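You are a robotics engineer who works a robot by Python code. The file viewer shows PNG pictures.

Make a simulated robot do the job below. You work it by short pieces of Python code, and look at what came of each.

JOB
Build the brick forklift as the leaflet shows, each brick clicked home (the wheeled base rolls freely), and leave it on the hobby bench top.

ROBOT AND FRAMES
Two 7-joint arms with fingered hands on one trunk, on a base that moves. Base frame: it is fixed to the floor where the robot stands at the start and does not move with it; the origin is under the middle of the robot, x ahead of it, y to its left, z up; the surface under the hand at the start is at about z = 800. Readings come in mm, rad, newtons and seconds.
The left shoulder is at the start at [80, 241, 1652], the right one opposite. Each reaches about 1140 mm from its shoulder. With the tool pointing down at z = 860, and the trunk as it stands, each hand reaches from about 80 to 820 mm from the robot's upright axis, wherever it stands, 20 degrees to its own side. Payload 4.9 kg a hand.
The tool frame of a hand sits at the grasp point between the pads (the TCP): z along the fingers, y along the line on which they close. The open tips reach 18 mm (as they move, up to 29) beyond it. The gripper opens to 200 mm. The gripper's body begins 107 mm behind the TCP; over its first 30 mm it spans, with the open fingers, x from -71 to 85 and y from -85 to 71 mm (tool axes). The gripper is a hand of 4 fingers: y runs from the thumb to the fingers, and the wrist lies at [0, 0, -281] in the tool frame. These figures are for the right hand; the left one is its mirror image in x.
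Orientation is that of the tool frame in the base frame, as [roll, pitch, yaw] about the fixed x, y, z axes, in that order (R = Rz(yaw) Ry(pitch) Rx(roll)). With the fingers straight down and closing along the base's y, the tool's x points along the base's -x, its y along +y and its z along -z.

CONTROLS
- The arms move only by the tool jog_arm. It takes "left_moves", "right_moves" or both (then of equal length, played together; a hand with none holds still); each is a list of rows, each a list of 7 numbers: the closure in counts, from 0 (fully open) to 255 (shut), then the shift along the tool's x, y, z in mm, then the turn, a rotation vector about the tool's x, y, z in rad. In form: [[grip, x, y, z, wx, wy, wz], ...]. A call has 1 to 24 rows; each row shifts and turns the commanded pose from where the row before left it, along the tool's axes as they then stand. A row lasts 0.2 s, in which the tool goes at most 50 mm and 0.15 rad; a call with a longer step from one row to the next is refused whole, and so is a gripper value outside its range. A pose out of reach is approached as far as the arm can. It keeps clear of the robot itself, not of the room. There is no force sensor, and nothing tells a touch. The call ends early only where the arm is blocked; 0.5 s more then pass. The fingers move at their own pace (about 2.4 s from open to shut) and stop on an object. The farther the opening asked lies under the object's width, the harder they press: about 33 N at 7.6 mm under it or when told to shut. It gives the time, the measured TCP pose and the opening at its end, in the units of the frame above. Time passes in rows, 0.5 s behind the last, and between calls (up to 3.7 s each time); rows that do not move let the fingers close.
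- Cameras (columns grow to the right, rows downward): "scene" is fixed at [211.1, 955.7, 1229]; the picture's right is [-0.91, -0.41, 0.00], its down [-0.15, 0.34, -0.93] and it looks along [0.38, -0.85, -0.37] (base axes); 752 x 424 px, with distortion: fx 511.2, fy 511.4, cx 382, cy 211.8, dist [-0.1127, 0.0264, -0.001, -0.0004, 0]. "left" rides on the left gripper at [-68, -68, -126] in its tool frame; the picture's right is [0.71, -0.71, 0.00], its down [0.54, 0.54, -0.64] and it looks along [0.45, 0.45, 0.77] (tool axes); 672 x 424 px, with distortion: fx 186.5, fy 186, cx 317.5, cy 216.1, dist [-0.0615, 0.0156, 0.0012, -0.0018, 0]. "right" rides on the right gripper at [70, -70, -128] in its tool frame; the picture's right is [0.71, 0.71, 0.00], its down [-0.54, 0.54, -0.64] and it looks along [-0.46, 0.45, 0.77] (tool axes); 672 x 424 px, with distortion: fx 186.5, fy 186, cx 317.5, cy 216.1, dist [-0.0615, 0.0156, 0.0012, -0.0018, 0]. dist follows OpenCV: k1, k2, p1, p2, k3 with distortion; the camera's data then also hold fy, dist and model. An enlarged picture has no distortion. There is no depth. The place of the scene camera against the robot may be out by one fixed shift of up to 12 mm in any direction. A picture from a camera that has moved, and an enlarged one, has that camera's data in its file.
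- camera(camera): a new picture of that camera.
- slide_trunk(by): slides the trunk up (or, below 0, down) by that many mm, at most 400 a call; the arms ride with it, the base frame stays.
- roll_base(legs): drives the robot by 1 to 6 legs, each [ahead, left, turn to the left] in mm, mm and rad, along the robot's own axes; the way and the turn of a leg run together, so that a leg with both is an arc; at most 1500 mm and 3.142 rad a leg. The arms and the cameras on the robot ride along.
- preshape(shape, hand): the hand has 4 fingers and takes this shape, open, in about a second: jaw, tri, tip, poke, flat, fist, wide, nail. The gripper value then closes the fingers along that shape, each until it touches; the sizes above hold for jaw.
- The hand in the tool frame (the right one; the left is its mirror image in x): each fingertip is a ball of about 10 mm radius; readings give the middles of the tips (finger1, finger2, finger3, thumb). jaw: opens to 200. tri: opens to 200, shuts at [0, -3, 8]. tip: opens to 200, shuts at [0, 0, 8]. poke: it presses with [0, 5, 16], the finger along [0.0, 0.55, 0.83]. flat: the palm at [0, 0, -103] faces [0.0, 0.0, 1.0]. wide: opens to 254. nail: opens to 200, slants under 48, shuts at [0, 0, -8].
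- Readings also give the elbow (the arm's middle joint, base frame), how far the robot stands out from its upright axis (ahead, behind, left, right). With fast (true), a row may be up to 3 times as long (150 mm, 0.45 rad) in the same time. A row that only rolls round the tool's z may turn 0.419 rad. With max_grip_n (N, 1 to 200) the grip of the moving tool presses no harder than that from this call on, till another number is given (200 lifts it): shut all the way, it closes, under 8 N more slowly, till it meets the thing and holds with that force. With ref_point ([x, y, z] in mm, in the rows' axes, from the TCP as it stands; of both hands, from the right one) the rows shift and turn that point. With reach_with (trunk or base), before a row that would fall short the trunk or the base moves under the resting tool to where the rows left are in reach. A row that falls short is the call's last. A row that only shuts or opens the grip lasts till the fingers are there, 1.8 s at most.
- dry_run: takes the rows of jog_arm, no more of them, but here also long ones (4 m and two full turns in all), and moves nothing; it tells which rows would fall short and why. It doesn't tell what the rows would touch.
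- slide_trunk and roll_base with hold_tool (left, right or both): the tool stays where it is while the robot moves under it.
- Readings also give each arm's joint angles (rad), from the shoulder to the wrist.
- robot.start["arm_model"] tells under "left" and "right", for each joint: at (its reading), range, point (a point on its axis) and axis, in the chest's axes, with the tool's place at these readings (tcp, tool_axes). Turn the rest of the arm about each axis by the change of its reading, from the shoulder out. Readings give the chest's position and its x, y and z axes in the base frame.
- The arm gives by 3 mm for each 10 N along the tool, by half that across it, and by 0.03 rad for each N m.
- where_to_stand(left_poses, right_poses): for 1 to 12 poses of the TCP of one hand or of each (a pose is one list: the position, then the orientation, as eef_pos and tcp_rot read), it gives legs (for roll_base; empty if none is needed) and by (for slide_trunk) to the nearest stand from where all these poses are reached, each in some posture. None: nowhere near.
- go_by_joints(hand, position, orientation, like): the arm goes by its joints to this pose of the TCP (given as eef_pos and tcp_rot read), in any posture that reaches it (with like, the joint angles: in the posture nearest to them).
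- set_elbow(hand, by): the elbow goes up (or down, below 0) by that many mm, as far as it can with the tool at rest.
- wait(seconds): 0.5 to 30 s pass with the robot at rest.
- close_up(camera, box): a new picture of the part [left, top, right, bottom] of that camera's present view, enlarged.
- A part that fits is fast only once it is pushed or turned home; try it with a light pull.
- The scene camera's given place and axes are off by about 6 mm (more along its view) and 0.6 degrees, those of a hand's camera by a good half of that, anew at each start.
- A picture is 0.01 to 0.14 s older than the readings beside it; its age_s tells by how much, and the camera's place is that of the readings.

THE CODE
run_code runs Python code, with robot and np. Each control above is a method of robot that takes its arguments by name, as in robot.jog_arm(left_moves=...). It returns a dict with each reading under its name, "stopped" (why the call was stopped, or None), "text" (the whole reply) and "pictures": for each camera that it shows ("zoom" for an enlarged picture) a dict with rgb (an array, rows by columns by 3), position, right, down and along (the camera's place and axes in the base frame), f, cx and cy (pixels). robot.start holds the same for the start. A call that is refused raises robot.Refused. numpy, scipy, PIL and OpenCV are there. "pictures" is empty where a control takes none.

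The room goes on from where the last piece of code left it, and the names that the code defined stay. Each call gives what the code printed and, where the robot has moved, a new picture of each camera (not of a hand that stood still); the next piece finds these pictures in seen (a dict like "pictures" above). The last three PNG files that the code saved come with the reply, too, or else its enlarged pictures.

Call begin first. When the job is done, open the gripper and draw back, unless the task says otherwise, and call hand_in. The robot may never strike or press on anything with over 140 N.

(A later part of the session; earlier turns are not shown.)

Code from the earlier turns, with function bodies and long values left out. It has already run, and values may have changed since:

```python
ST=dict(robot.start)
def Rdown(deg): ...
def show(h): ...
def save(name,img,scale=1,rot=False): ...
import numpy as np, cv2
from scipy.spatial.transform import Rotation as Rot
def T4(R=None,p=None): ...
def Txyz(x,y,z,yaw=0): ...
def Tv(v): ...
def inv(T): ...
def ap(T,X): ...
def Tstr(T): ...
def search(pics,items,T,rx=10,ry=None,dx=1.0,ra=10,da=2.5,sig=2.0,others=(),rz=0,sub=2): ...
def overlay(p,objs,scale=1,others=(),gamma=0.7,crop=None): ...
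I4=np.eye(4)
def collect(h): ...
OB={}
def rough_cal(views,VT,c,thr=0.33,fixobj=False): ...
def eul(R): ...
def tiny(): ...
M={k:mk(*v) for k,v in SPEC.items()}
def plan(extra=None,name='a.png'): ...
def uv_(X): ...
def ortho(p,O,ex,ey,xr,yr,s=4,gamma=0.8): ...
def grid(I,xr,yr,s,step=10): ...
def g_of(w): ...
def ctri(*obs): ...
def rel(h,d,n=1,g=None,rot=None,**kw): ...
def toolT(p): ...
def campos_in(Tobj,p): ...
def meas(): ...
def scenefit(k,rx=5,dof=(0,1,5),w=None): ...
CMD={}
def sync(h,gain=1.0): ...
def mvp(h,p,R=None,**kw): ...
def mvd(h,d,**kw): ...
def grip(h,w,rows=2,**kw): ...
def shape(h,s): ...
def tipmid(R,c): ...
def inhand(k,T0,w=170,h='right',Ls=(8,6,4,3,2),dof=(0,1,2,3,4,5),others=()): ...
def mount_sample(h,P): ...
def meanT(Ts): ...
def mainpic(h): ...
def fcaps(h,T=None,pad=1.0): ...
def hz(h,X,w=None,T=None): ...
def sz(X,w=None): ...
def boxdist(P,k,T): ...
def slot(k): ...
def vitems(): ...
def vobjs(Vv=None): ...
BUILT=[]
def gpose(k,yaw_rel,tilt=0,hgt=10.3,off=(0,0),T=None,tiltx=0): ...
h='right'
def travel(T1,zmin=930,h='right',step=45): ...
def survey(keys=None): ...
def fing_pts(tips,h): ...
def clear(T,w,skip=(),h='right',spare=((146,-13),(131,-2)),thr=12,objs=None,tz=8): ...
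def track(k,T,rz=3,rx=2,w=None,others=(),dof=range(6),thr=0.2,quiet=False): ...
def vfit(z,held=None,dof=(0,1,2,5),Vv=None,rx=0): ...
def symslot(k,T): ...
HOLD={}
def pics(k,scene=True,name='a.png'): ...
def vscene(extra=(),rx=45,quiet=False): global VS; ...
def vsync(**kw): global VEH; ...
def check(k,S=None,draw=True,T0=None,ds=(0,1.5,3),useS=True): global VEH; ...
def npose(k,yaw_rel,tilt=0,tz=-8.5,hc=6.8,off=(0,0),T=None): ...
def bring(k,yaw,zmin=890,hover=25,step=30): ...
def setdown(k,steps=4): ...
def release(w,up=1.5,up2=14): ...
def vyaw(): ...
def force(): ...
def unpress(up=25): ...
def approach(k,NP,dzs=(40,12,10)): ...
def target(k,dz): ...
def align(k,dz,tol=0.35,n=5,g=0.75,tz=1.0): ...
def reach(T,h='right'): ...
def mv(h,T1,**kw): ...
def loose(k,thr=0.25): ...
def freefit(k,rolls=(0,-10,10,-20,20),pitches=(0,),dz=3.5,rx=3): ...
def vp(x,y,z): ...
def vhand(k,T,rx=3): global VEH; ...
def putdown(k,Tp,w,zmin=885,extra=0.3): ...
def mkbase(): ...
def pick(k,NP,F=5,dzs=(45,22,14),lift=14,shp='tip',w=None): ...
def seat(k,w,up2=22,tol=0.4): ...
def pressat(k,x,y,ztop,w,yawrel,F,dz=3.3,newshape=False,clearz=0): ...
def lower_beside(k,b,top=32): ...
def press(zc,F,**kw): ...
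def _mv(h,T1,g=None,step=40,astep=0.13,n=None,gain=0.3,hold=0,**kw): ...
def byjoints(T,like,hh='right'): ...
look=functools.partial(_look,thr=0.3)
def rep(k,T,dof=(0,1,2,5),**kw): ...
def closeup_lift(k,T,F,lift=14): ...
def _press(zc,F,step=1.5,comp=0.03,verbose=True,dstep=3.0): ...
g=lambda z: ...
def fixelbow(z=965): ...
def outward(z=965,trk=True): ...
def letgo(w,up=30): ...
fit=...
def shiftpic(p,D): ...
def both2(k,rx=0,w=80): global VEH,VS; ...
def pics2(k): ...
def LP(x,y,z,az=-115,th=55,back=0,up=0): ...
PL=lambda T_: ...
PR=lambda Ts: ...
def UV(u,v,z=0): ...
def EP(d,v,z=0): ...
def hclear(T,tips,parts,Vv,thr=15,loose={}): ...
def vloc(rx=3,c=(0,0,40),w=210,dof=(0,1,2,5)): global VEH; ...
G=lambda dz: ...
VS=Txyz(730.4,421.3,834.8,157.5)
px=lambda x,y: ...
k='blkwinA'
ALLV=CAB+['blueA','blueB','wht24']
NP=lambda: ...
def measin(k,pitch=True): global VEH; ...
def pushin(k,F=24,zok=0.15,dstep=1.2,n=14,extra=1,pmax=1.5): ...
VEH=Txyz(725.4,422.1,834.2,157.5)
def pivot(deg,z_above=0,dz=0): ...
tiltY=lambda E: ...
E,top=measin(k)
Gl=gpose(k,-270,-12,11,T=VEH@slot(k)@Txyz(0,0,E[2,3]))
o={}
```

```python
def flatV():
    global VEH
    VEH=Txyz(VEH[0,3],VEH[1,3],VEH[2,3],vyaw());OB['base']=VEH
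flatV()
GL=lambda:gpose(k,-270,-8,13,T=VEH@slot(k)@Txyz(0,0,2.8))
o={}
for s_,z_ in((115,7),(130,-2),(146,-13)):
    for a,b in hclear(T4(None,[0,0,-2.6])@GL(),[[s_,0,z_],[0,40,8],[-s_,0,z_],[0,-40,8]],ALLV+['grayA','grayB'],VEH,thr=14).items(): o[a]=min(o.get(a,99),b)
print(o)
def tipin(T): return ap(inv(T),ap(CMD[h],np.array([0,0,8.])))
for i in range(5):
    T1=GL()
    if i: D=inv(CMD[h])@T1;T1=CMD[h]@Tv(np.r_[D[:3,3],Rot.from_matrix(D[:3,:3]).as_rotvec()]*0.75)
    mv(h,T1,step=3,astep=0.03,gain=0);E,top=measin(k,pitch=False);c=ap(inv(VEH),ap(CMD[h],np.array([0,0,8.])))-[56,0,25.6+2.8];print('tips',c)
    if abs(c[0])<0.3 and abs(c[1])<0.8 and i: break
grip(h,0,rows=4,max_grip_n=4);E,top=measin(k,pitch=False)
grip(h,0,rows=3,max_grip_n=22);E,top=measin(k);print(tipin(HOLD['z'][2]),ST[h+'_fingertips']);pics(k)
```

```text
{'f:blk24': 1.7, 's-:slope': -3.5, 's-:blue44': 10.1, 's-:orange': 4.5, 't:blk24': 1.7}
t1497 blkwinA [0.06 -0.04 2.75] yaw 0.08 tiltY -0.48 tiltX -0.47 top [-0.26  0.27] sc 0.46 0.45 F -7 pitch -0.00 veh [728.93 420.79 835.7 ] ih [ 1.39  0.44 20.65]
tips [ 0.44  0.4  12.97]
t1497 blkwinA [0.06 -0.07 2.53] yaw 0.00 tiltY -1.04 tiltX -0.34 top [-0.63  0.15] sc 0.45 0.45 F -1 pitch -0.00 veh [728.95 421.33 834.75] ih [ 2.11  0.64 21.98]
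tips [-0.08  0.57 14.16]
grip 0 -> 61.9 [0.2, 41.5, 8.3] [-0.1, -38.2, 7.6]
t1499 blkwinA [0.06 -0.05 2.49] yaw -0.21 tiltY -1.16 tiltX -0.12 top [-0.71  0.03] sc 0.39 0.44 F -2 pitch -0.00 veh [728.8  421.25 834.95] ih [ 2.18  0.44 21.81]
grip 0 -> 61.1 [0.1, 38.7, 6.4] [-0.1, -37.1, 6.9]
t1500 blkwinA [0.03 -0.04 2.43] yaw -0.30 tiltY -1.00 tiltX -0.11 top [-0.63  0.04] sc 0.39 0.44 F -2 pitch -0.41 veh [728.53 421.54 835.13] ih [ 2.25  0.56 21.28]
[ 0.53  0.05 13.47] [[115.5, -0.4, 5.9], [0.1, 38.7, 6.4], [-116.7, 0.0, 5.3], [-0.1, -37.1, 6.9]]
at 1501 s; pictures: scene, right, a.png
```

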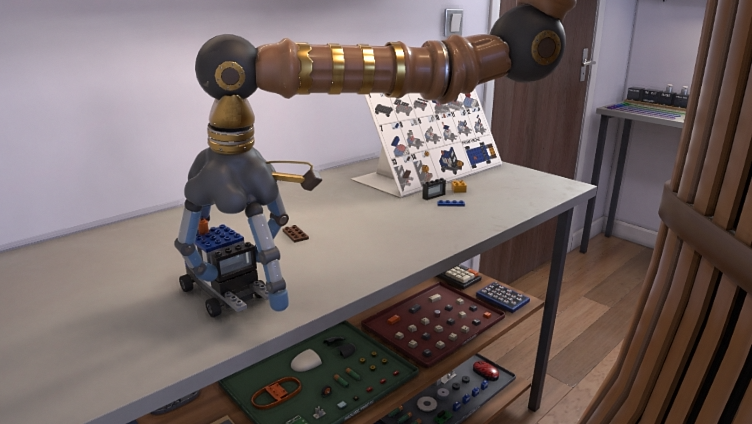

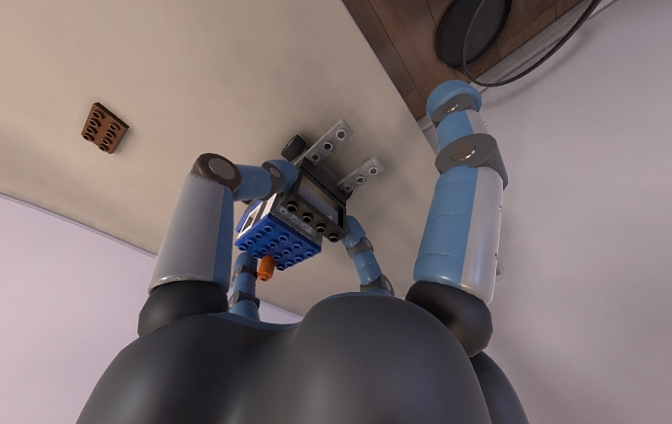

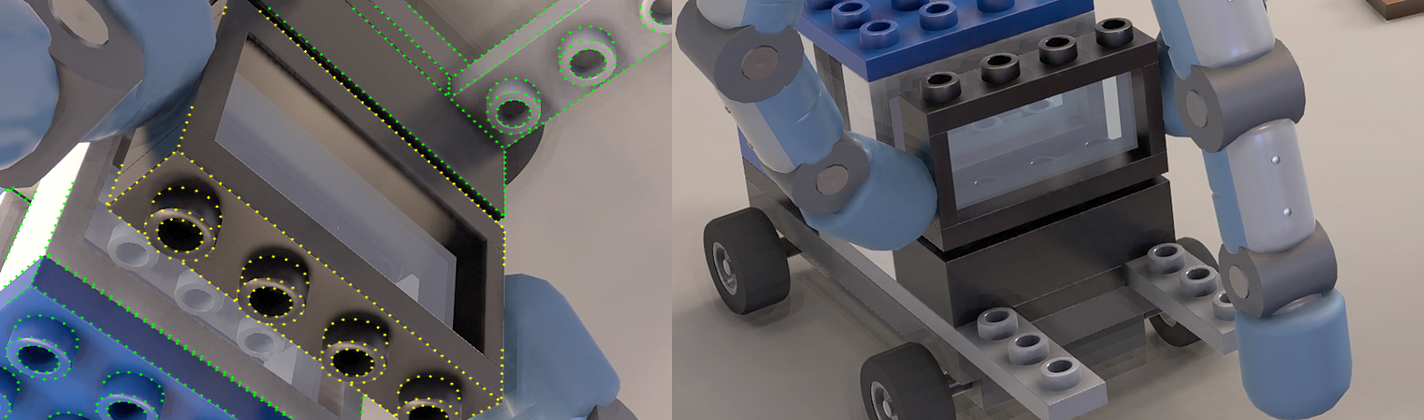

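```python
E,top=pushin(k,F=25,dstep=1.3);pics(k)
```

```text
t1501 blkwinA [0.04 -0.05 2.43] yaw -0.31 tiltY -1.02 tiltX -0.14 top [-0.64  0.05] sc 0.39 0.44 F 2 pitch -0.19 veh [728.68 421.36 834.23] ih [ 2.13  0.55 21.1 ]
t1501 blkwinA [0.03 -0.04 2.44] yaw -0.31 tiltY -0.95 tiltX -0.11 top [-0.6   0.04] sc 0.39 0.44 F 6 pitch -0.21 veh [728.68 421.38 832.97] ih [ 2.1   0.54 21.04]
t1502 blkwinA [0.04 -0.04 2.45] yaw -0.30 tiltY -0.99 tiltX -0.10 top [-0.62  0.03] sc 0.39 0.44 F 9 pitch -0.23 veh [728.7  421.43 831.9 ] ih [ 2.07  0.61 20.77]
t1502 blkwinA [0.05 -0.05 2.47] yaw -0.34 tiltY -0.99 tiltX -0.11 top [-0.6   0.03] sc 0.39 0.44 F 12 pitch -0.28 veh [728.64 421.28 830.88] ih [ 2.01  0.46 20.43]
t1503 blkwinA [0.04 -0.04 2.34] yaw -0.28 tiltY -0.44 tiltX -0.39 top [-0.24  0.22] sc 0.39 0.44 F 15 pitch -0.32 veh [728.71 421.19 829.85] ih [ 1.86  0.43 20.28]
t1503 blkwinA [0.05 -0.04 2.33] yaw -0.33 tiltY -0.42 tiltX -0.34 top [-0.23  0.19] sc 0.41 0.44 F 19 pitch -0.31 veh [728.73 421.19 828.63] ih [ 1.83  0.46 20.22]
t1503 blkwinA [0.01 -0.11 0.23] yaw -0.24 tiltY -0.50 tiltX -0.41 top [-0.32  0.17] sc 0.4 0.42 F 16 pitch -0.32 veh [728.7  421.19 829.54] ih [ 1.82  0.54 20.1 ]
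t1504 blkwinA [0.04 -0.04 0.26] yaw -0.28 tiltY -0.29 tiltX -0.19 top [-0.15  0.08] sc 0.37 0.41 F 19 pitch -0.39 veh [728.69 421.19 828.34] ih [ 1.81  0.5  19.9 ]
t1504 blkwinA [0.04 -0.05 0.79] yaw -0.55 tiltY 2.02 tiltX -0.04 top [ 1.38 -0.04] sc 0.38 0.22 F 21 pitch 2.33 veh [731.55 420.5  829.25] ih [ 0.13  0.65 20.08]
tipping
at 1505 s; pictures: scene, right, a.png
```

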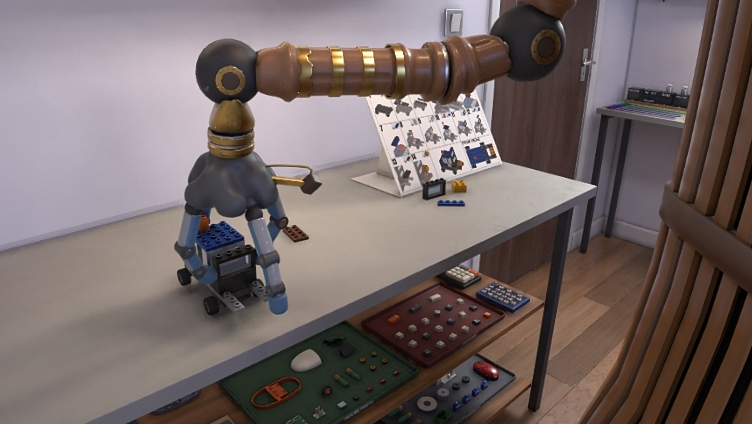

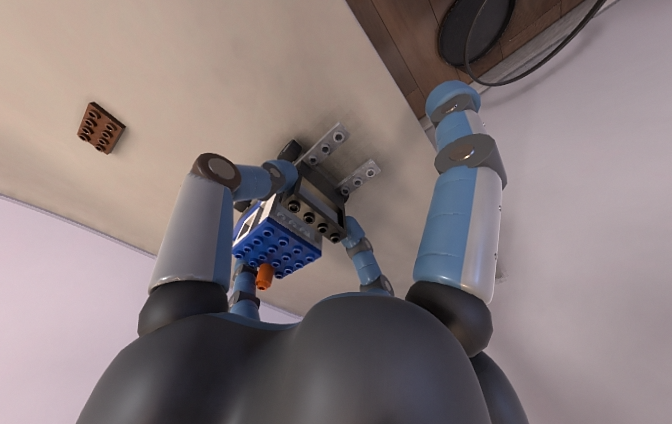

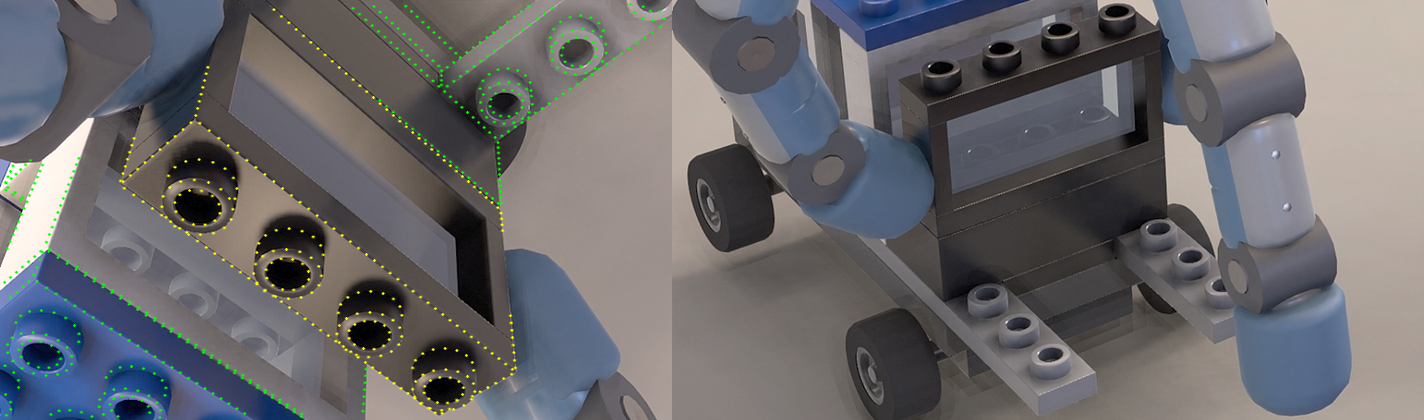

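```python
mvd(h,[0,0,5.6],step=0.7,gain=0);print(force())
vsync(extra=[(M[k],VS@HOLD['S'])]);HOLD['E']=I4.copy();E,top=measin(k)
grip(h,90,rows=3);mvd(h,[0,0,60],step=6,gain=0);sync(h,0.5);T=check(k)
zs=sz(ap(VS,np.array([56,0,35.])),100);save('b.png',g(zs),1.6)
```

```text
6.866239195097327
scene veh [731.67 422.35 834.80] yaw 157.72 tilt moved [-0.77 -1.45] 0.39
t1507 blkwinA [0.06 -0.05 0.15] yaw -0.17 tiltY -0.07 tiltX 0.01 top [ 0.02 -0.06] sc 0.36 0.41 F 7 pitch -0.33 veh [728.58 421.42 832.41] ih [ 2.09  0.58 20.26]
grip 90 -> 90.5 [-0.2, 53.8, 8.0] [0.1, -55.3, 7.4]
  hand blkwinA err [-0.02 -0.02 0.27] yaw -0.18 tiltY -0.09 tiltX -0.04 sc 0.37 0.43 veh [728.52 421.32 834.04] yaw 157.67 
  scene blkwinA err [-0.01 -0.02 0.12] yaw -0.05 tiltY 0.13 tiltX -0.04 sc 0.47 0.43 veh [731.64 422.23 834.80] yaw 157.67
at 1511 s; pictures: scene, right, a.png, b.png
```

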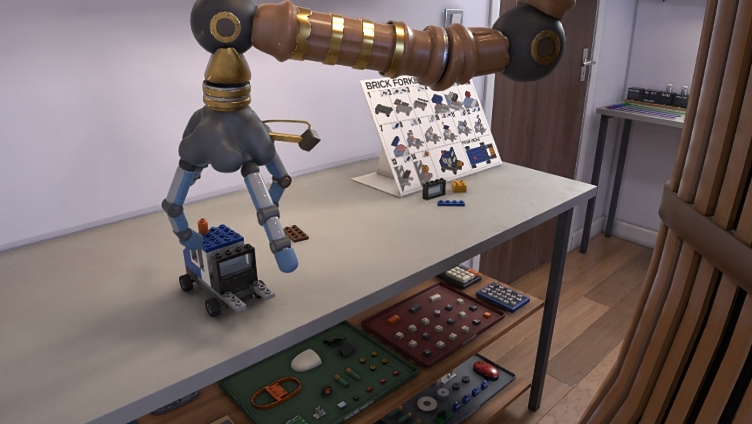

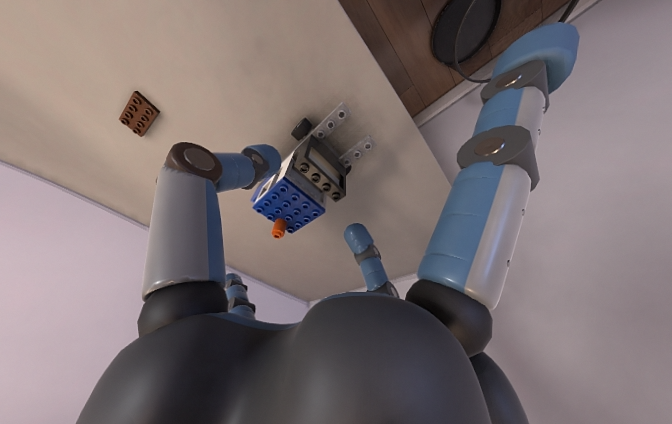

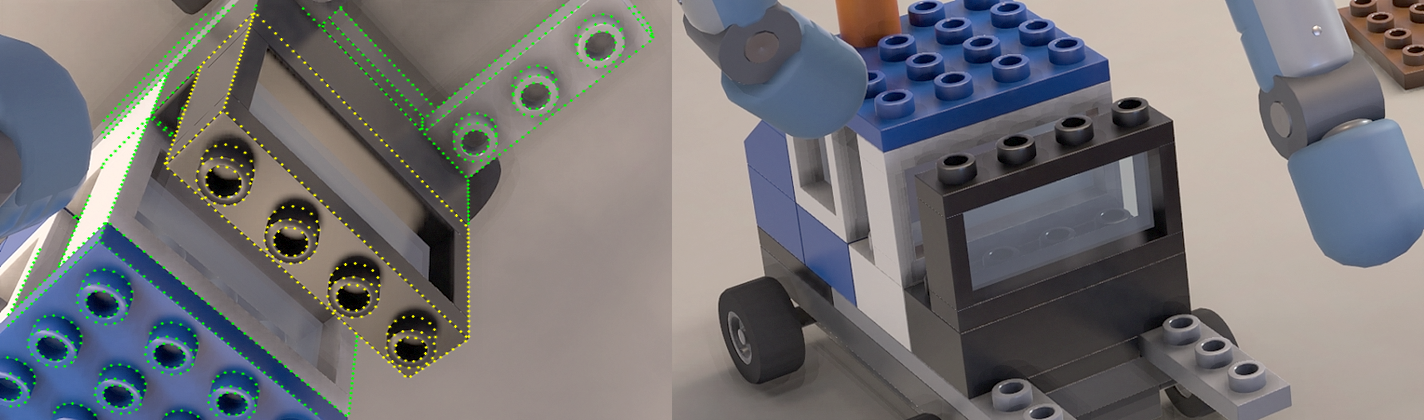

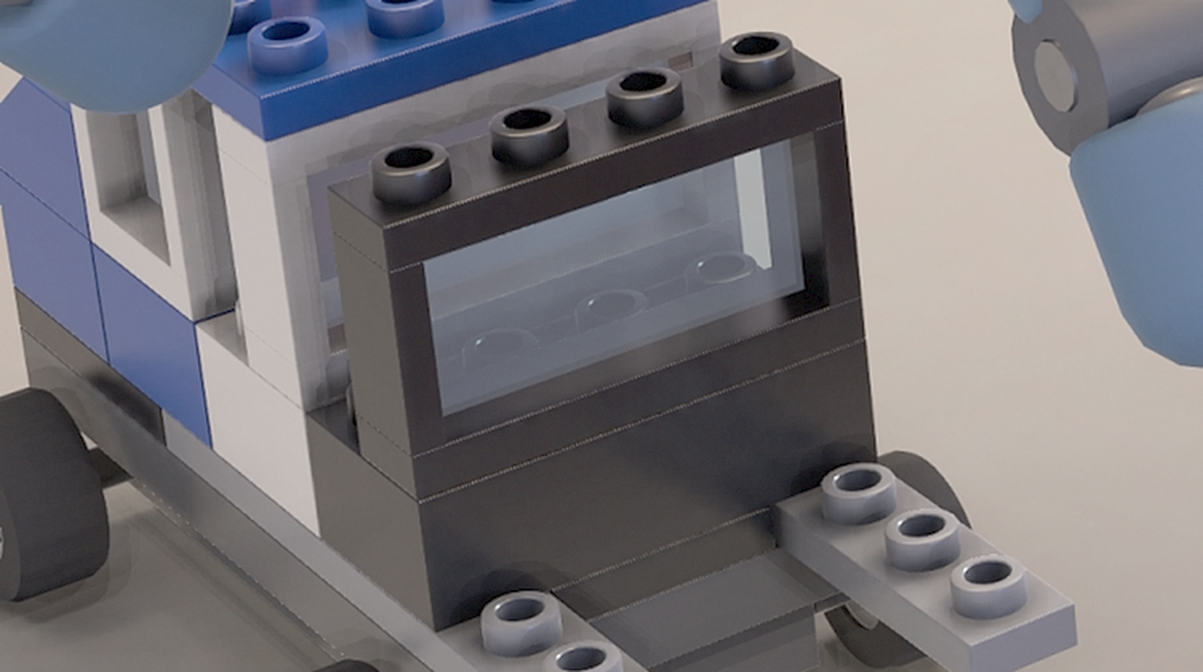

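```python
BUILT.append('blkwinA');OB.pop('blkwinA');OFFS=np.array([-2.6,-0.8,-0.6])
survey();tiny()
k='blkwinB'
for yr in(0,-180):
  for tilt in(-6,0,6):
    T=gpose(k,yr,tilt,35.5);print(yr,tilt,clear(T,32,(k,),spare=((146,-13),(130,0)),thr=22),round(reach(T)))
Tp=Txyz(770,60,802.6,66)
print(clear(gpose(k,-180,0,35.5,T=Tp),32,(k,),thr=25),clear(gpose(k,-90,0,12,T=Tp),78,(k,),thr=25))
for yr,w in((0,20),(-90,62)): print('blue14',yr,clear(npose('blue14',yr,0,-8,15),w,('blue14','blkwinB'),spare=((146,-13),(130,-2),(121,3)),thr=25,tz=-7))
```

```text
{'brown': (0.3, 0.48), 'blkwinB': (0.2, 0.46), 'yellow': (0.5, 0.48), 'blue14': (0.3, 0.5)}
0 -6 {'s+:yellow': 17.1, 's+:table': 19.4, 't:leaflet': 13.2} 665
0 0 {'t:leaflet': 13.1} 659
0 6 {'s-:table': 19.4, 't:leaflet': 12.7} 656
-180 -6 {'s+:table': 19.4, 'f:leaflet': 12.7} 656
-180 0 {'f:leaflet': 13.1} 659
-180 6 {'f:leaflet': 13.2, 's-:yellow': 17.1, 's-:table': 19.4} 665
{} {'s+:table': 11.5, 's-:table': 11.5}
blue14 0 {'s+:table': -6.5, 's-:table': -6.5}
blue14 -90 {'s+:table': -6.5, 's-:yellow': 0.5, 's-:table': -6.5, 's-:leaflet': -1.7}
at 1511 s; pictures: z.png
```

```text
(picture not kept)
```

```python
NP=lambda:gpose(k,-180,0,35.6)
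mvd(h,[0,0,980-CMD[h][2,3]],step=15);grip(h,32,rows=3,max_grip_n=200)
travel(T4(Rdown(-70),[720,200,975]),zmin=975,step=40)
travel(T4(Rdown(-117),[580,-60,945]),zmin=945,step=40)
z,T=approach(k,NP,(50,28,16))
mv(h,NP(),step=4,gain=0);z,T=rep(k,T);print(tipin(T))
closeup_lift(k,T,3.5,lift=10)
z,T=track(k,CMD[h]@HOLD['T']);print(tipin(T))
save('a.png',np.hstack([overlay(z,[(M[k],T,(255,255,0))])[:420],g(sz(T[:3,3]+[0,0,25],200))]))
```

```text
grip 32 -> 32.3 [-0.1, 16.7, 3.0] [-0.4, -18.9, 4.8]
right [ 571.1 -160.9  896.1] [  -0.15   -0.11 -117.43] open 33.3 q [ 0.48 -0.07  0.6   1.74  0.04 -1.68 -0.17] t 1520.4
blkwinB [572.79 -156.95 803.20] yaw 62.86 tiltY 0.00 tiltX 0.00 | tool [-2.65 -0.16 -92.94] yaw -179.90 tiltY -0.03 tiltX -0.04 0.44
blkwinB [571.50 -159.30 803.52] yaw 63.00 tiltY 0.00 tiltX 0.00 | tool [2.68 -0.07 -71.28] yaw -179.86 tiltY 0.00 tiltX 0.00 0.49
blkwinB [571.46 -158.72 802.64] yaw 62.53 tiltY 0.00 tiltX 0.00 | tool [-0.50 -0.30 -60.48] yaw 179.54 tiltY 0.00 tiltX 0.00 0.48
846.2 in tool [0.04 0.78 -42.63] yaw -179.94 tiltY 0.00 tiltX 0.00 [-0.1, 26.1, 8.0] [0.0, -25.0, 8.0] 33.3
[ 0.04  0.78 34.63]
grip 0 -> 10.7 [0.4, 14.8, 9.2] [-0.1, -15.6, 8.3]
t1525.6 z846.2 blkwinB in tool [0.53 1.06 -42.91] yaw 179.88 tiltY 0.32 tiltX -2.67 0.46 10.7
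t1526.7 z856.2 blkwinB in tool [0.06 0.22 -42.51] yaw -179.91 tiltY -0.04 tiltX -1.89 0.48 10.6
[[130.3, 0.1, -0.9], [0.4, 14.8, 9.2], [-130.4, 0.3, 0.1], [-0.1, -15.6, 8.3]]
t1526.7 z856.2 blkwinB in tool [0.05 0.21 -42.48] yaw -179.91 tiltY -0.05 tiltX -1.89 0.48 10.6
[ 0.08 -0.92 34.47]
at 1527 s; pictures: scene, right, a.png
```

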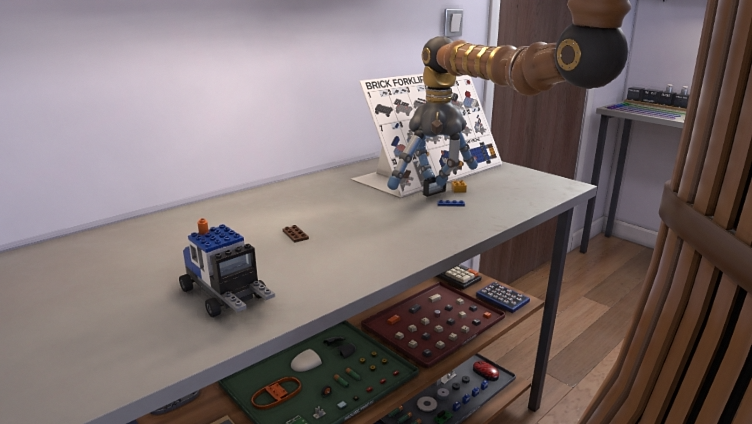

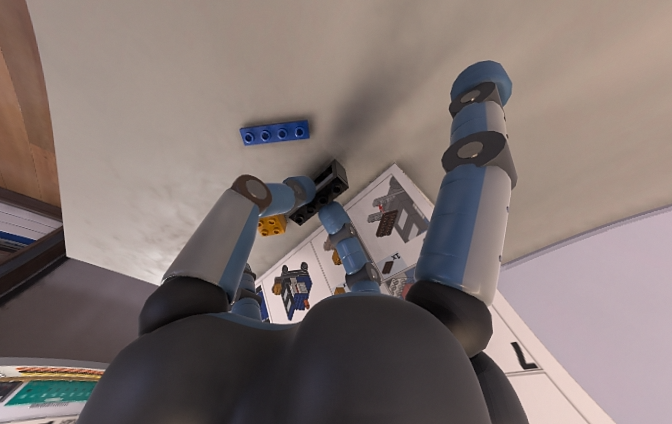

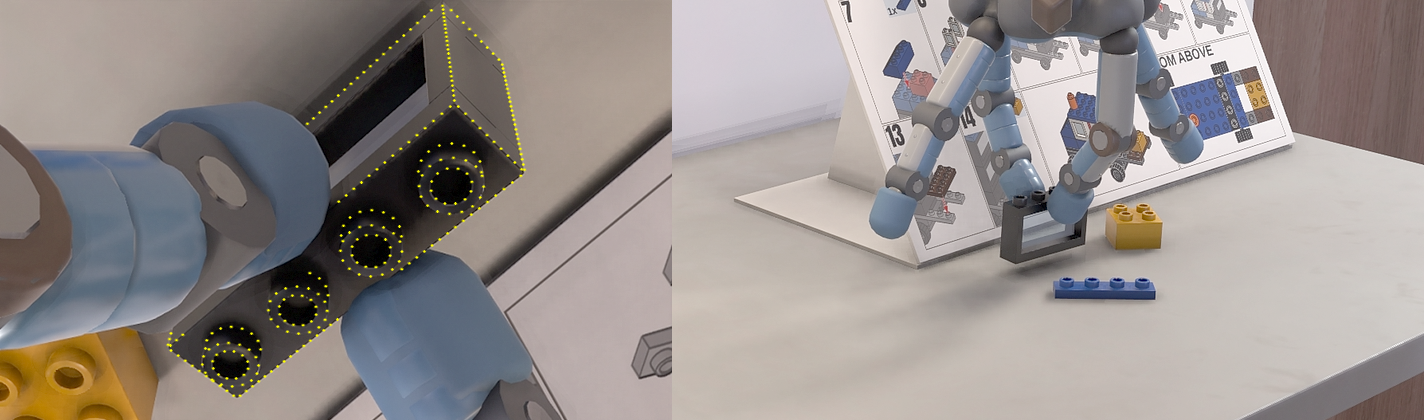

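```python
mvd(h,[-5,2,50],step=10)
mvp(h,[681,102,906],step=25)
Tp=Txyz(770,60,802.6,66)
putdown(k,Tp,32,zmin=900,extra=0.6);mvd(h,[0,0,25],step=8);show(h)
z,T=look(k,dof=(0,1,2,5),rx=3);OB[k]=T
save('a.png',overlay(z,[(M[k],T,(255,255,0))]))
```

```text
t1533.8 z862.8 blkwinB in tool [0.01 0.16 -42.49] yaw -179.86 tiltY -0.13 tiltX -1.82 0.47 10.6
t1535.5 z844.5 blkwinB in tool [0.33 -0.26 -41.92] yaw -179.82 tiltY -0.03 tiltX -1.39 0.44 10.5
grip 32 -> 31.3 [0.4, 26.2, 7.6] [-0.3, -26.0, 7.7]
right [770.4  59.2 882.9] [  -1.92   -0.11 -113.94] open 31.3 q [ 0.3   0.2   0.29  1.41 -0.05 -1.63  0.26] t 1539.4
blkwinB [768.81 59.40 802.61] yaw 66.18 tiltY 0.00 tiltX 0.00 | tool [0.62 0.82 -79.54] yaw -179.78 tiltY -0.12 tiltX -1.87 0.45
at 1539 s; pictures: scene, right, a.png
```

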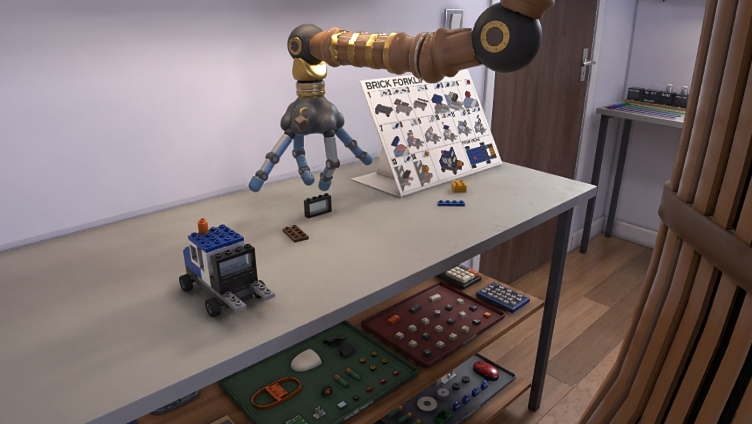

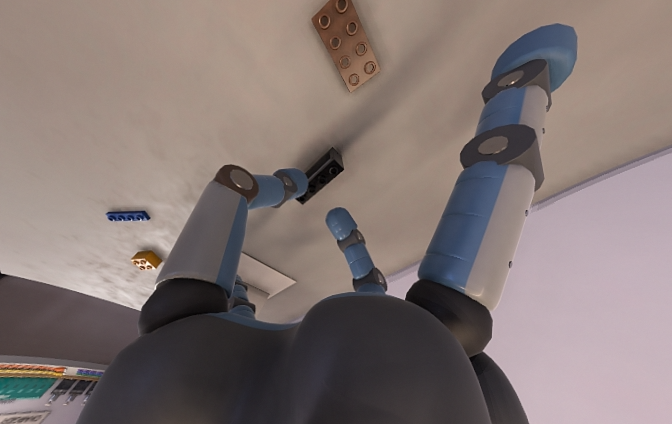

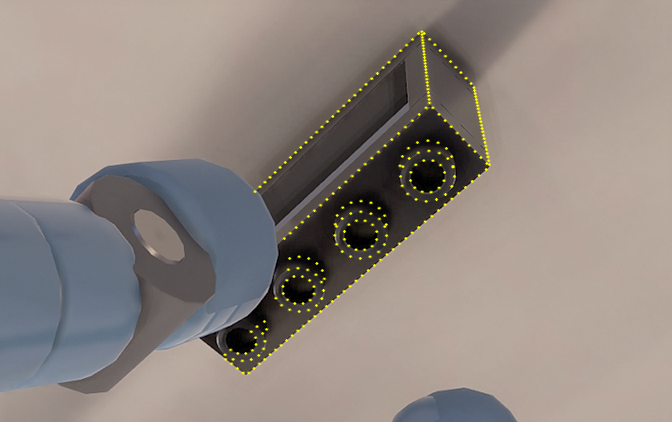

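```python
mvd(h,[0,0,935-CMD[h][2,3]],step=15)
mvp(h,[681,102,935],Rdown(-130),step=30)
k='blue14';NP=lambda:npose(k,-180,0,-8,14.4,(8,0))
shape(h,'nail');grip(h,22,rows=4,max_grip_n=200)
z,T=approach(k,NP,(50,26,14))
mv(h,NP(),step=3,gain=0);z,T=rep(k,T)
grip(h,0,rows=4,max_grip_n=4.5);z,T=track(k,T);Th=inv(CMD[h])@T
for d in(4,6):
    mvd(h,[0,0,d],step=2,gain=0);z,T=track(k,CMD[h]@Th,rz=3);Th=inv(CMD[h])@T;print(Tstr(T),ST[h+'_fingertips'])
HOLD['T']=Th;HOLD['bias']=np.zeros(3);HOLD['fixR']=None
save('a.png',np.hstack([overlay(z,[(M[k],T,(255,255,0))])[:420],g(sz(T[:3,3]+[0,0,10],110))]))
```

```text
grip 22 -> 22.1 [-0.3, 20.4, -8.0] [0.7, -20.2, -7.7]
right [ 524.4 -118.1  858. ] [   0.21    0.23 -156.57] open 22.1 q [ 0.46 -0.23  0.52  1.78  0.12 -1.57  0.62] t 1551.0
blue14 [516.97 -122.24 802.28] yaw 23.40 tiltY 0.00 tiltX 0.00 | tool [8.37 0.54 -56.39] yaw 179.96 tiltY 0.07 tiltX 0.06 0.5
blue14 [518.06 -123.01 802.29] yaw 23.25 tiltY 0.00 tiltX 0.00 | tool [7.31 1.13 -32.39] yaw 179.85 tiltY 0.00 tiltX 0.00 0.47
blue14 [518.02 -123.07 802.22] yaw 23.55 tiltY 0.00 tiltX 0.00 | tool [8.06 0.05 -20.47] yaw -179.71 tiltY 0.00 tiltX 0.00 0.44
808.6 in tool [7.46 0.07 -6.72] yaw 179.75 tiltY 0.00 tiltX 0.00 [-0.3, 20.4, -8.0] [0.7, -20.2, -7.7] 22.1
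grip 0 -> 1.7 [0.6, 10.9, -8.0] [-0.1, -11.4, -8.4]
t1556.5 z808.6 blue14 in tool [7.64 -0.58 -6.58] yaw 179.70 tiltY 0.08 tiltX 1.46 0.42 1.7
t1557.2 z812.6 blue14 in tool [7.65 -0.56 -6.73] yaw 179.69 tiltY -0.18 tiltX 1.86 0.43 1.7
[518.11 -122.42 805.88] yaw 23.24 tiltY -0.18 tiltX 1.86 [[124.1, -0.6, 2.5], [0.6, 10.9, -8.0], [-123.7, 0.1, 1.9], [-0.1, -11.4, -8.4]]
t1558.1 z818.6 blue14 in tool [7.60 -0.58 -6.67] yaw 179.66 tiltY -0.19 tiltX 1.77 0.45 1.7
[518.15 -122.38 811.95] yaw 23.21 tiltY -0.19 tiltX 1.77 [[124.1, -0.6, 2.5], [0.3, 10.9, -7.3], [-123.7, 0.1, 1.9], [-0.1, -11.4, -8.4]]
at 1558 s; pictures: scene, right, a.png
```

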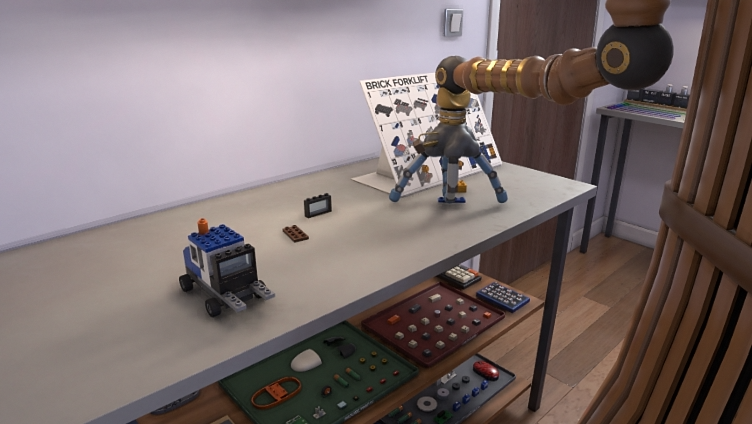

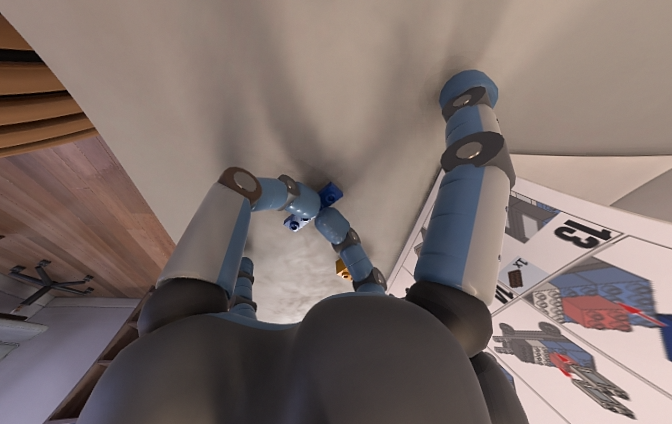

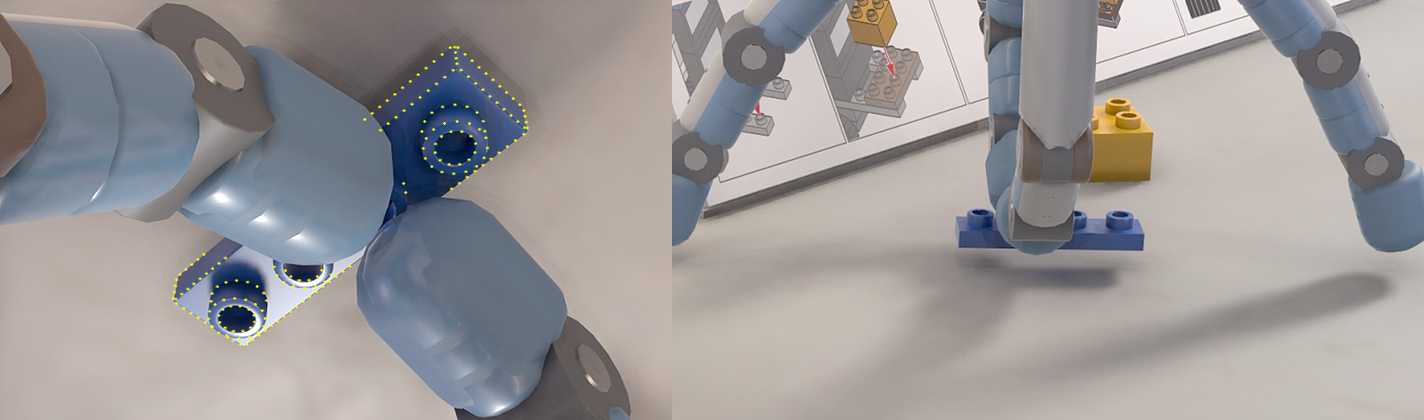

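```python
SAVE=dict(vitems=vitems,vobjs=vobjs,VS=VS.copy(),VEH=VEH.copy())
vitems=lambda:[(M['blkwinB'],I4)]
vobjs=lambda Vv=None:[(M['blkwinB'],VEH if Vv is None else Vv)]
VEH=OB['blkwinB'].copy()
z=sz(VEH[:3,3]+[0,0,20],150);VS,i=fit([z],vitems(),Txyz(VEH[0,3],VEH[1,3],802.6,vyaw()),(0,1,5),Ls=(8,6,4,3,2));print(Tstr(VS),i['sc'])
mvd(h,[-6,3,75],step=12)
mvp(h,[681,102,895],Rdown(-125),step=25)
HOLD['S']=max([Txyz(0,0,38.4,a) for a in(0,180)],key=lambda S:(VEH@S@inv(HOLD['T']))[:3,0]@Rdown(-114)[:,0])
travel(target(k,24),zmin=890,step=20);show(h)
both=both2;E=both2(k,rx=3,w=110)
align(k,12,0.6,2);align(k,7,0.5,2);pics2(k)
```

```text
[769.68 58.87 802.60] yaw 66.35 tiltY 0.00 tiltX 0.00 0.4979544746740888
right [773.1  66.3 871.8] [   1.7    -0.34 -113.54] open 1.8 q [ 0.25  0.17  0.31  1.42 -0.06 -1.55  0.28] t 1565.7
t1566 z871.7 err2 [-0.34 -1.52 23.22] yaw 0.30 tiltY -0.68 tiltX 0.24 | ih [-7.37 -0.59  6.69] sc 0.48 0.46 0.48 F 0 veh [767.91  60.56 803.42]
t1567 z860.4 err2 [-0.16 0.83 11.92] yaw 0.14 tiltY 0.73 tiltX -0.72 | ih [-7.99 -0.04  7.63] sc 0.44 0.53 0.46 F -5 veh [769.01  59.54 802.59]
t1567 z860.5 err2 [-0.43 0.55 11.79] yaw -0.15 tiltY -0.05 tiltX 0.11 | ih [-7.8  -0.22  7.32] sc 0.47 0.55 0.46 F -4 veh [769.38  60.01 803.08]
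t1568 z855.7 err2 [1.23 -0.11 6.97] yaw -0.21 tiltY -0.33 tiltX 0.28 | ih [-7.53 -0.49  6.88] sc 0.48 0.61 0.48 F -5 veh [768.64  59.29 803.54]
t1569 z855.7 err2 [-0.30 0.57 7.25] yaw 0.49 tiltY -0.13 tiltX 0.05 | ih [-7.5  -0.52  6.83] sc 0.47 0.63 0.45 F -3 veh [769.42  59.65 803.33]
at 1569 s; pictures: scene, right, a.png
```

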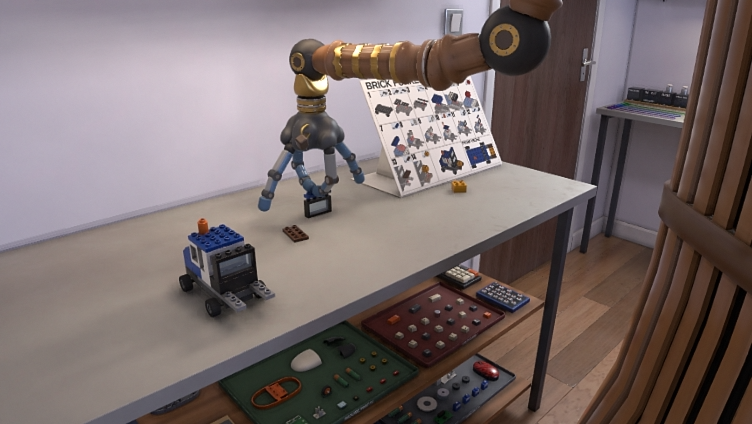

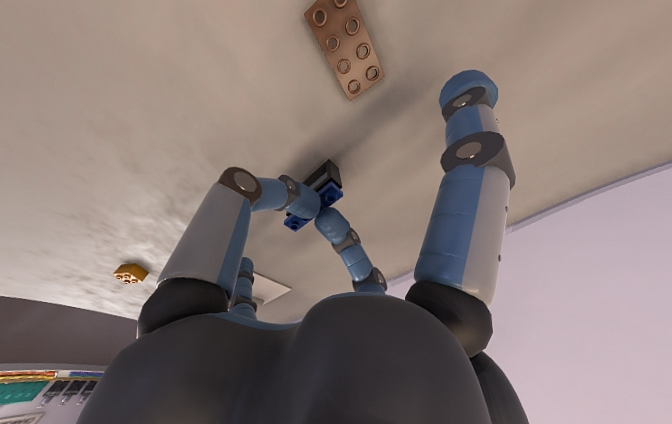

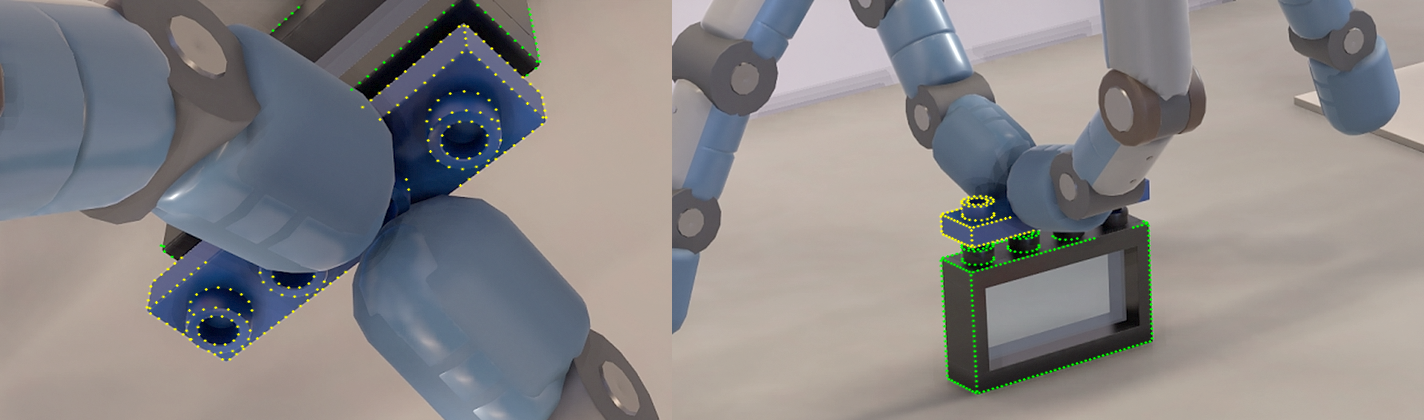

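```python
align(k,5.4,0.35,4);setdown(k,4);E=HOLD['E']
assert np.hypot(*E[:2,3])<0.8
for i in range(9):
    mvd(h,[0,0,-1.3],step=1.5,gain=0);E=both2(k,w=110)
    if E[2,3]<0.25 or force()>24 or np.hypot(*E[:2,3])>1.0 or abs(E[2,1])>0.14: break
print(ST[h+'_fingertips']);pics2(k)
```

```text
t1569 z853.9 err2 [0.21 -0.39 5.93] yaw -0.15 tiltY -0.03 tiltX -0.02 | ih [-7.48 -0.53  6.81] sc 0.48 0.62 0.49 F 1 veh [768.97  59.63 802.81]
t1570 z853.5 err2 [-0.01 -0.75 5.74] yaw -0.09 tiltY -0.07 tiltX 0.04 | ih [-7.43 -0.58  6.73] sc 0.48 0.61 0.49 F 2 veh [768.37  60.02 802.69]
t1570 z853.2 err2 [-0.08 0.40 5.14] yaw -0.25 tiltY 0.17 tiltX -0.10 | ih [-7.57 -0.44  6.96] sc 0.48 0.63 0.49 F -3 veh [769.01  59.66 802.81]
t1570 z853.4 err2 [0.05 0.25 5.12] yaw -0.17 tiltY -0.03 tiltX 0.04 | ih [-7.52 -0.49  6.88] sc 0.48 0.64 0.50 F -3 veh [769.09  59.6  803.1 ]
t1571 z852.4 err2 [-0.50 0.31 4.45] yaw -0.17 tiltY 0.01 tiltX 0.01 | ih [-7.55 -0.47  6.92] sc 0.48 0.64 0.51 F -2 veh [769.37  60.05 802.73]
t1571 z851.4 err2 [0.07 0.08 3.68] yaw 0.17 tiltY -0.14 tiltX 0.10 | ih [-7.53 -0.47  6.95] sc 0.48 0.61 0.51 F 1 veh [769.28  59.88 802.48]
t1572 z850.4 err2 [0.03 0.06 3.54] yaw 0.03 tiltY 0.39 tiltX 0.03 | ih [-7.63 -0.4   6.89] sc 0.48 0.64 0.52 F 2 veh [769.31  59.79 801.67]
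t1572 z849.1 err2 [0.07 0.05 3.24] yaw 0.04 tiltY 0.66 tiltX 0.99 | ih [-7.59 -0.49  6.58] sc 0.48 0.63 0.54 F 6 veh [769.2   59.84 800.98]
t1573 z847.8 err2 [0.08 0.06 2.99] yaw -0.00 tiltY 1.09 tiltX 1.79 | ih [-7.78 -0.45  6.34] sc 0.48 0.63 0.54 F 10 veh [769.16  59.65 800.17]
t1573 z846.5 err2 [0.10 0.05 2.96] yaw 0.02 tiltY 1.16 tiltX 1.96 | ih [-7.75 -0.46  6.34] sc 0.48 0.63 0.55 F 14 veh [769.15  59.66 798.91]
t1573 z845.2 err2 [0.66 0.72 2.69] yaw 0.62 tiltY 3.31 tiltX 2.44 | ih [-8.09 -0.57  5.79] sc 0.49 0.50 0.55 F 12 veh [769.27  58.62 798.41]
t1574 z843.9 err2 [0.22 0.24 2.34] yaw 0.08 tiltY 3.42 tiltX 2.33 | ih [-8.15 -0.53  5.7 ] sc 0.48 0.45 0.54 F 16 veh [769.03  59.15 797.56]
t1574 z842.6 err2 [0.25 0.22 2.06] yaw 0.07 tiltY 3.20 tiltX 0.85 | ih [-8.07 -0.54  5.2 ] sc 0.49 0.46 0.53 F 19 veh [769.02  59.22 797.04]
t1574 z841.3 err2 [0.48 0.42 2.13] yaw 0.28 tiltY 2.93 tiltX 1.09 | ih [-8.12 -0.59  4.93] sc 0.49 0.48 0.53 F 22 veh [769.02  58.91 795.95]
t1575 z840.0 err2 [0.32 0.14 -0.06] yaw -0.32 tiltY -0.10 tiltX 0.68 | ih [-7.33 -0.93  4.34] sc 0.45 0.47 0.54 F 24 veh [768.84  60.04 797.39]
[[124.1, -0.6, 2.5], [0.1, 12.3, -8.2], [-123.7, 0.1, 1.9], [0.0, -11.4, -9.1]]
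at 1575 s; pictures: scene, right, a.png
```

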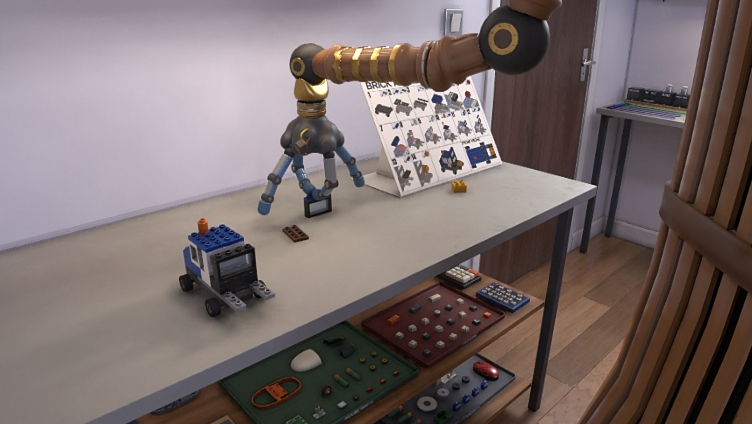

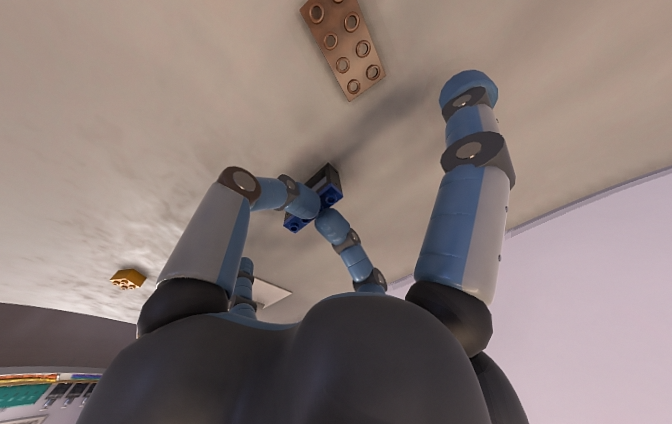

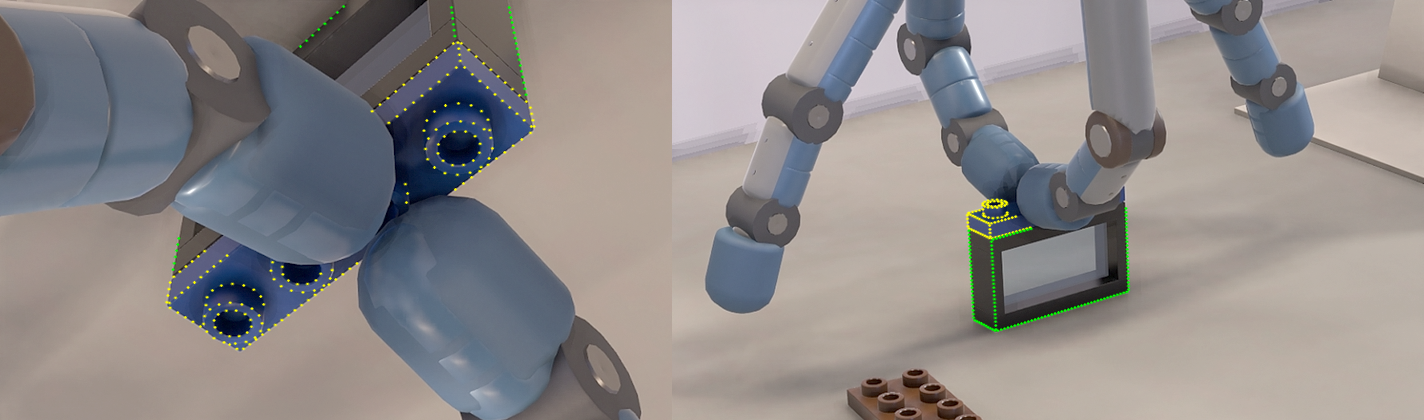

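```python
mvd(h,[0,0,7.5],step=1.2,gain=0);E=both2(k,w=110)
grip(h,24,rows=3);mvd(h,[0,0,45],step=5,gain=0);sync(h,0.5)
VEH[2,3]=802.6
def checksub():
    z=hz(h,ap(VEH,np.array([0,0,25.])),120);Vh,s=search([z],[(M['blkwinB'],I4),(M['blue14'],HOLD['S'])],VEH,3,dx=0.6,ra=2,da=1,rz=1.5,sub=4,sig=1.5)
    zs=sz(ap(VS,np.array([0,0,25.])),95);out=[]
    for p,V0,dof in((z,Vh,(0,1,2,5)),(zs,VS,(0,1,5))):
        Vw,i=fit([p],[(M['blkwinB'],I4)],V0,dof,others=[(M['blue14'],V0@HOLD['S'])],Ls=(8,6,4,3,2))
        Ti=Vw@HOLD['S']@Txyz(0,0,0.3);Tp,j=fit([p],[(M['blue14'],I4)],Ti,range(6),Ls=(6,4,3,2),prior=(Ti,np.r_[.15,.15,5,[.05]*3]))
        print(Tstr(Vw)[:36],round(i['sc'],2),Tstr(inv(Vw@HOLD['S'])@Tp),round(j['sc'],2));out.append(Vw)
    save('a.png',g(z),1.5);save('b.png',g(zs),1.5);return out
Vh,Vs=checksub()
```

```text
t1577 z847.5 err2 [0.70 0.91 8.57] yaw 0.65 tiltY 0.35 tiltX -0.03 | ih [-7.77 -0.52  7.28] sc 0.36 0.33 0.44 F 0 veh [769.63  58.75 793.35]
grip 24 -> 23.9 [-0.4, 21.9, -8.0] [-0.1, -22.5, -8.4]
[768.65 61.75 805.94] yaw 66.17 tilt 0.46 [-0.00 -0.01 -0.98] yaw -0.03 tiltY 0.43 tiltX 0.24 0.39
[770.00 59.32 802.60] yaw 66.39 tilt 0.4 [-0.01 0.00 0.24] yaw 0.12 tiltY 0.23 tiltX 0.04 0.39
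at 1581 s; pictures: scene, right, a.png, b.png
```

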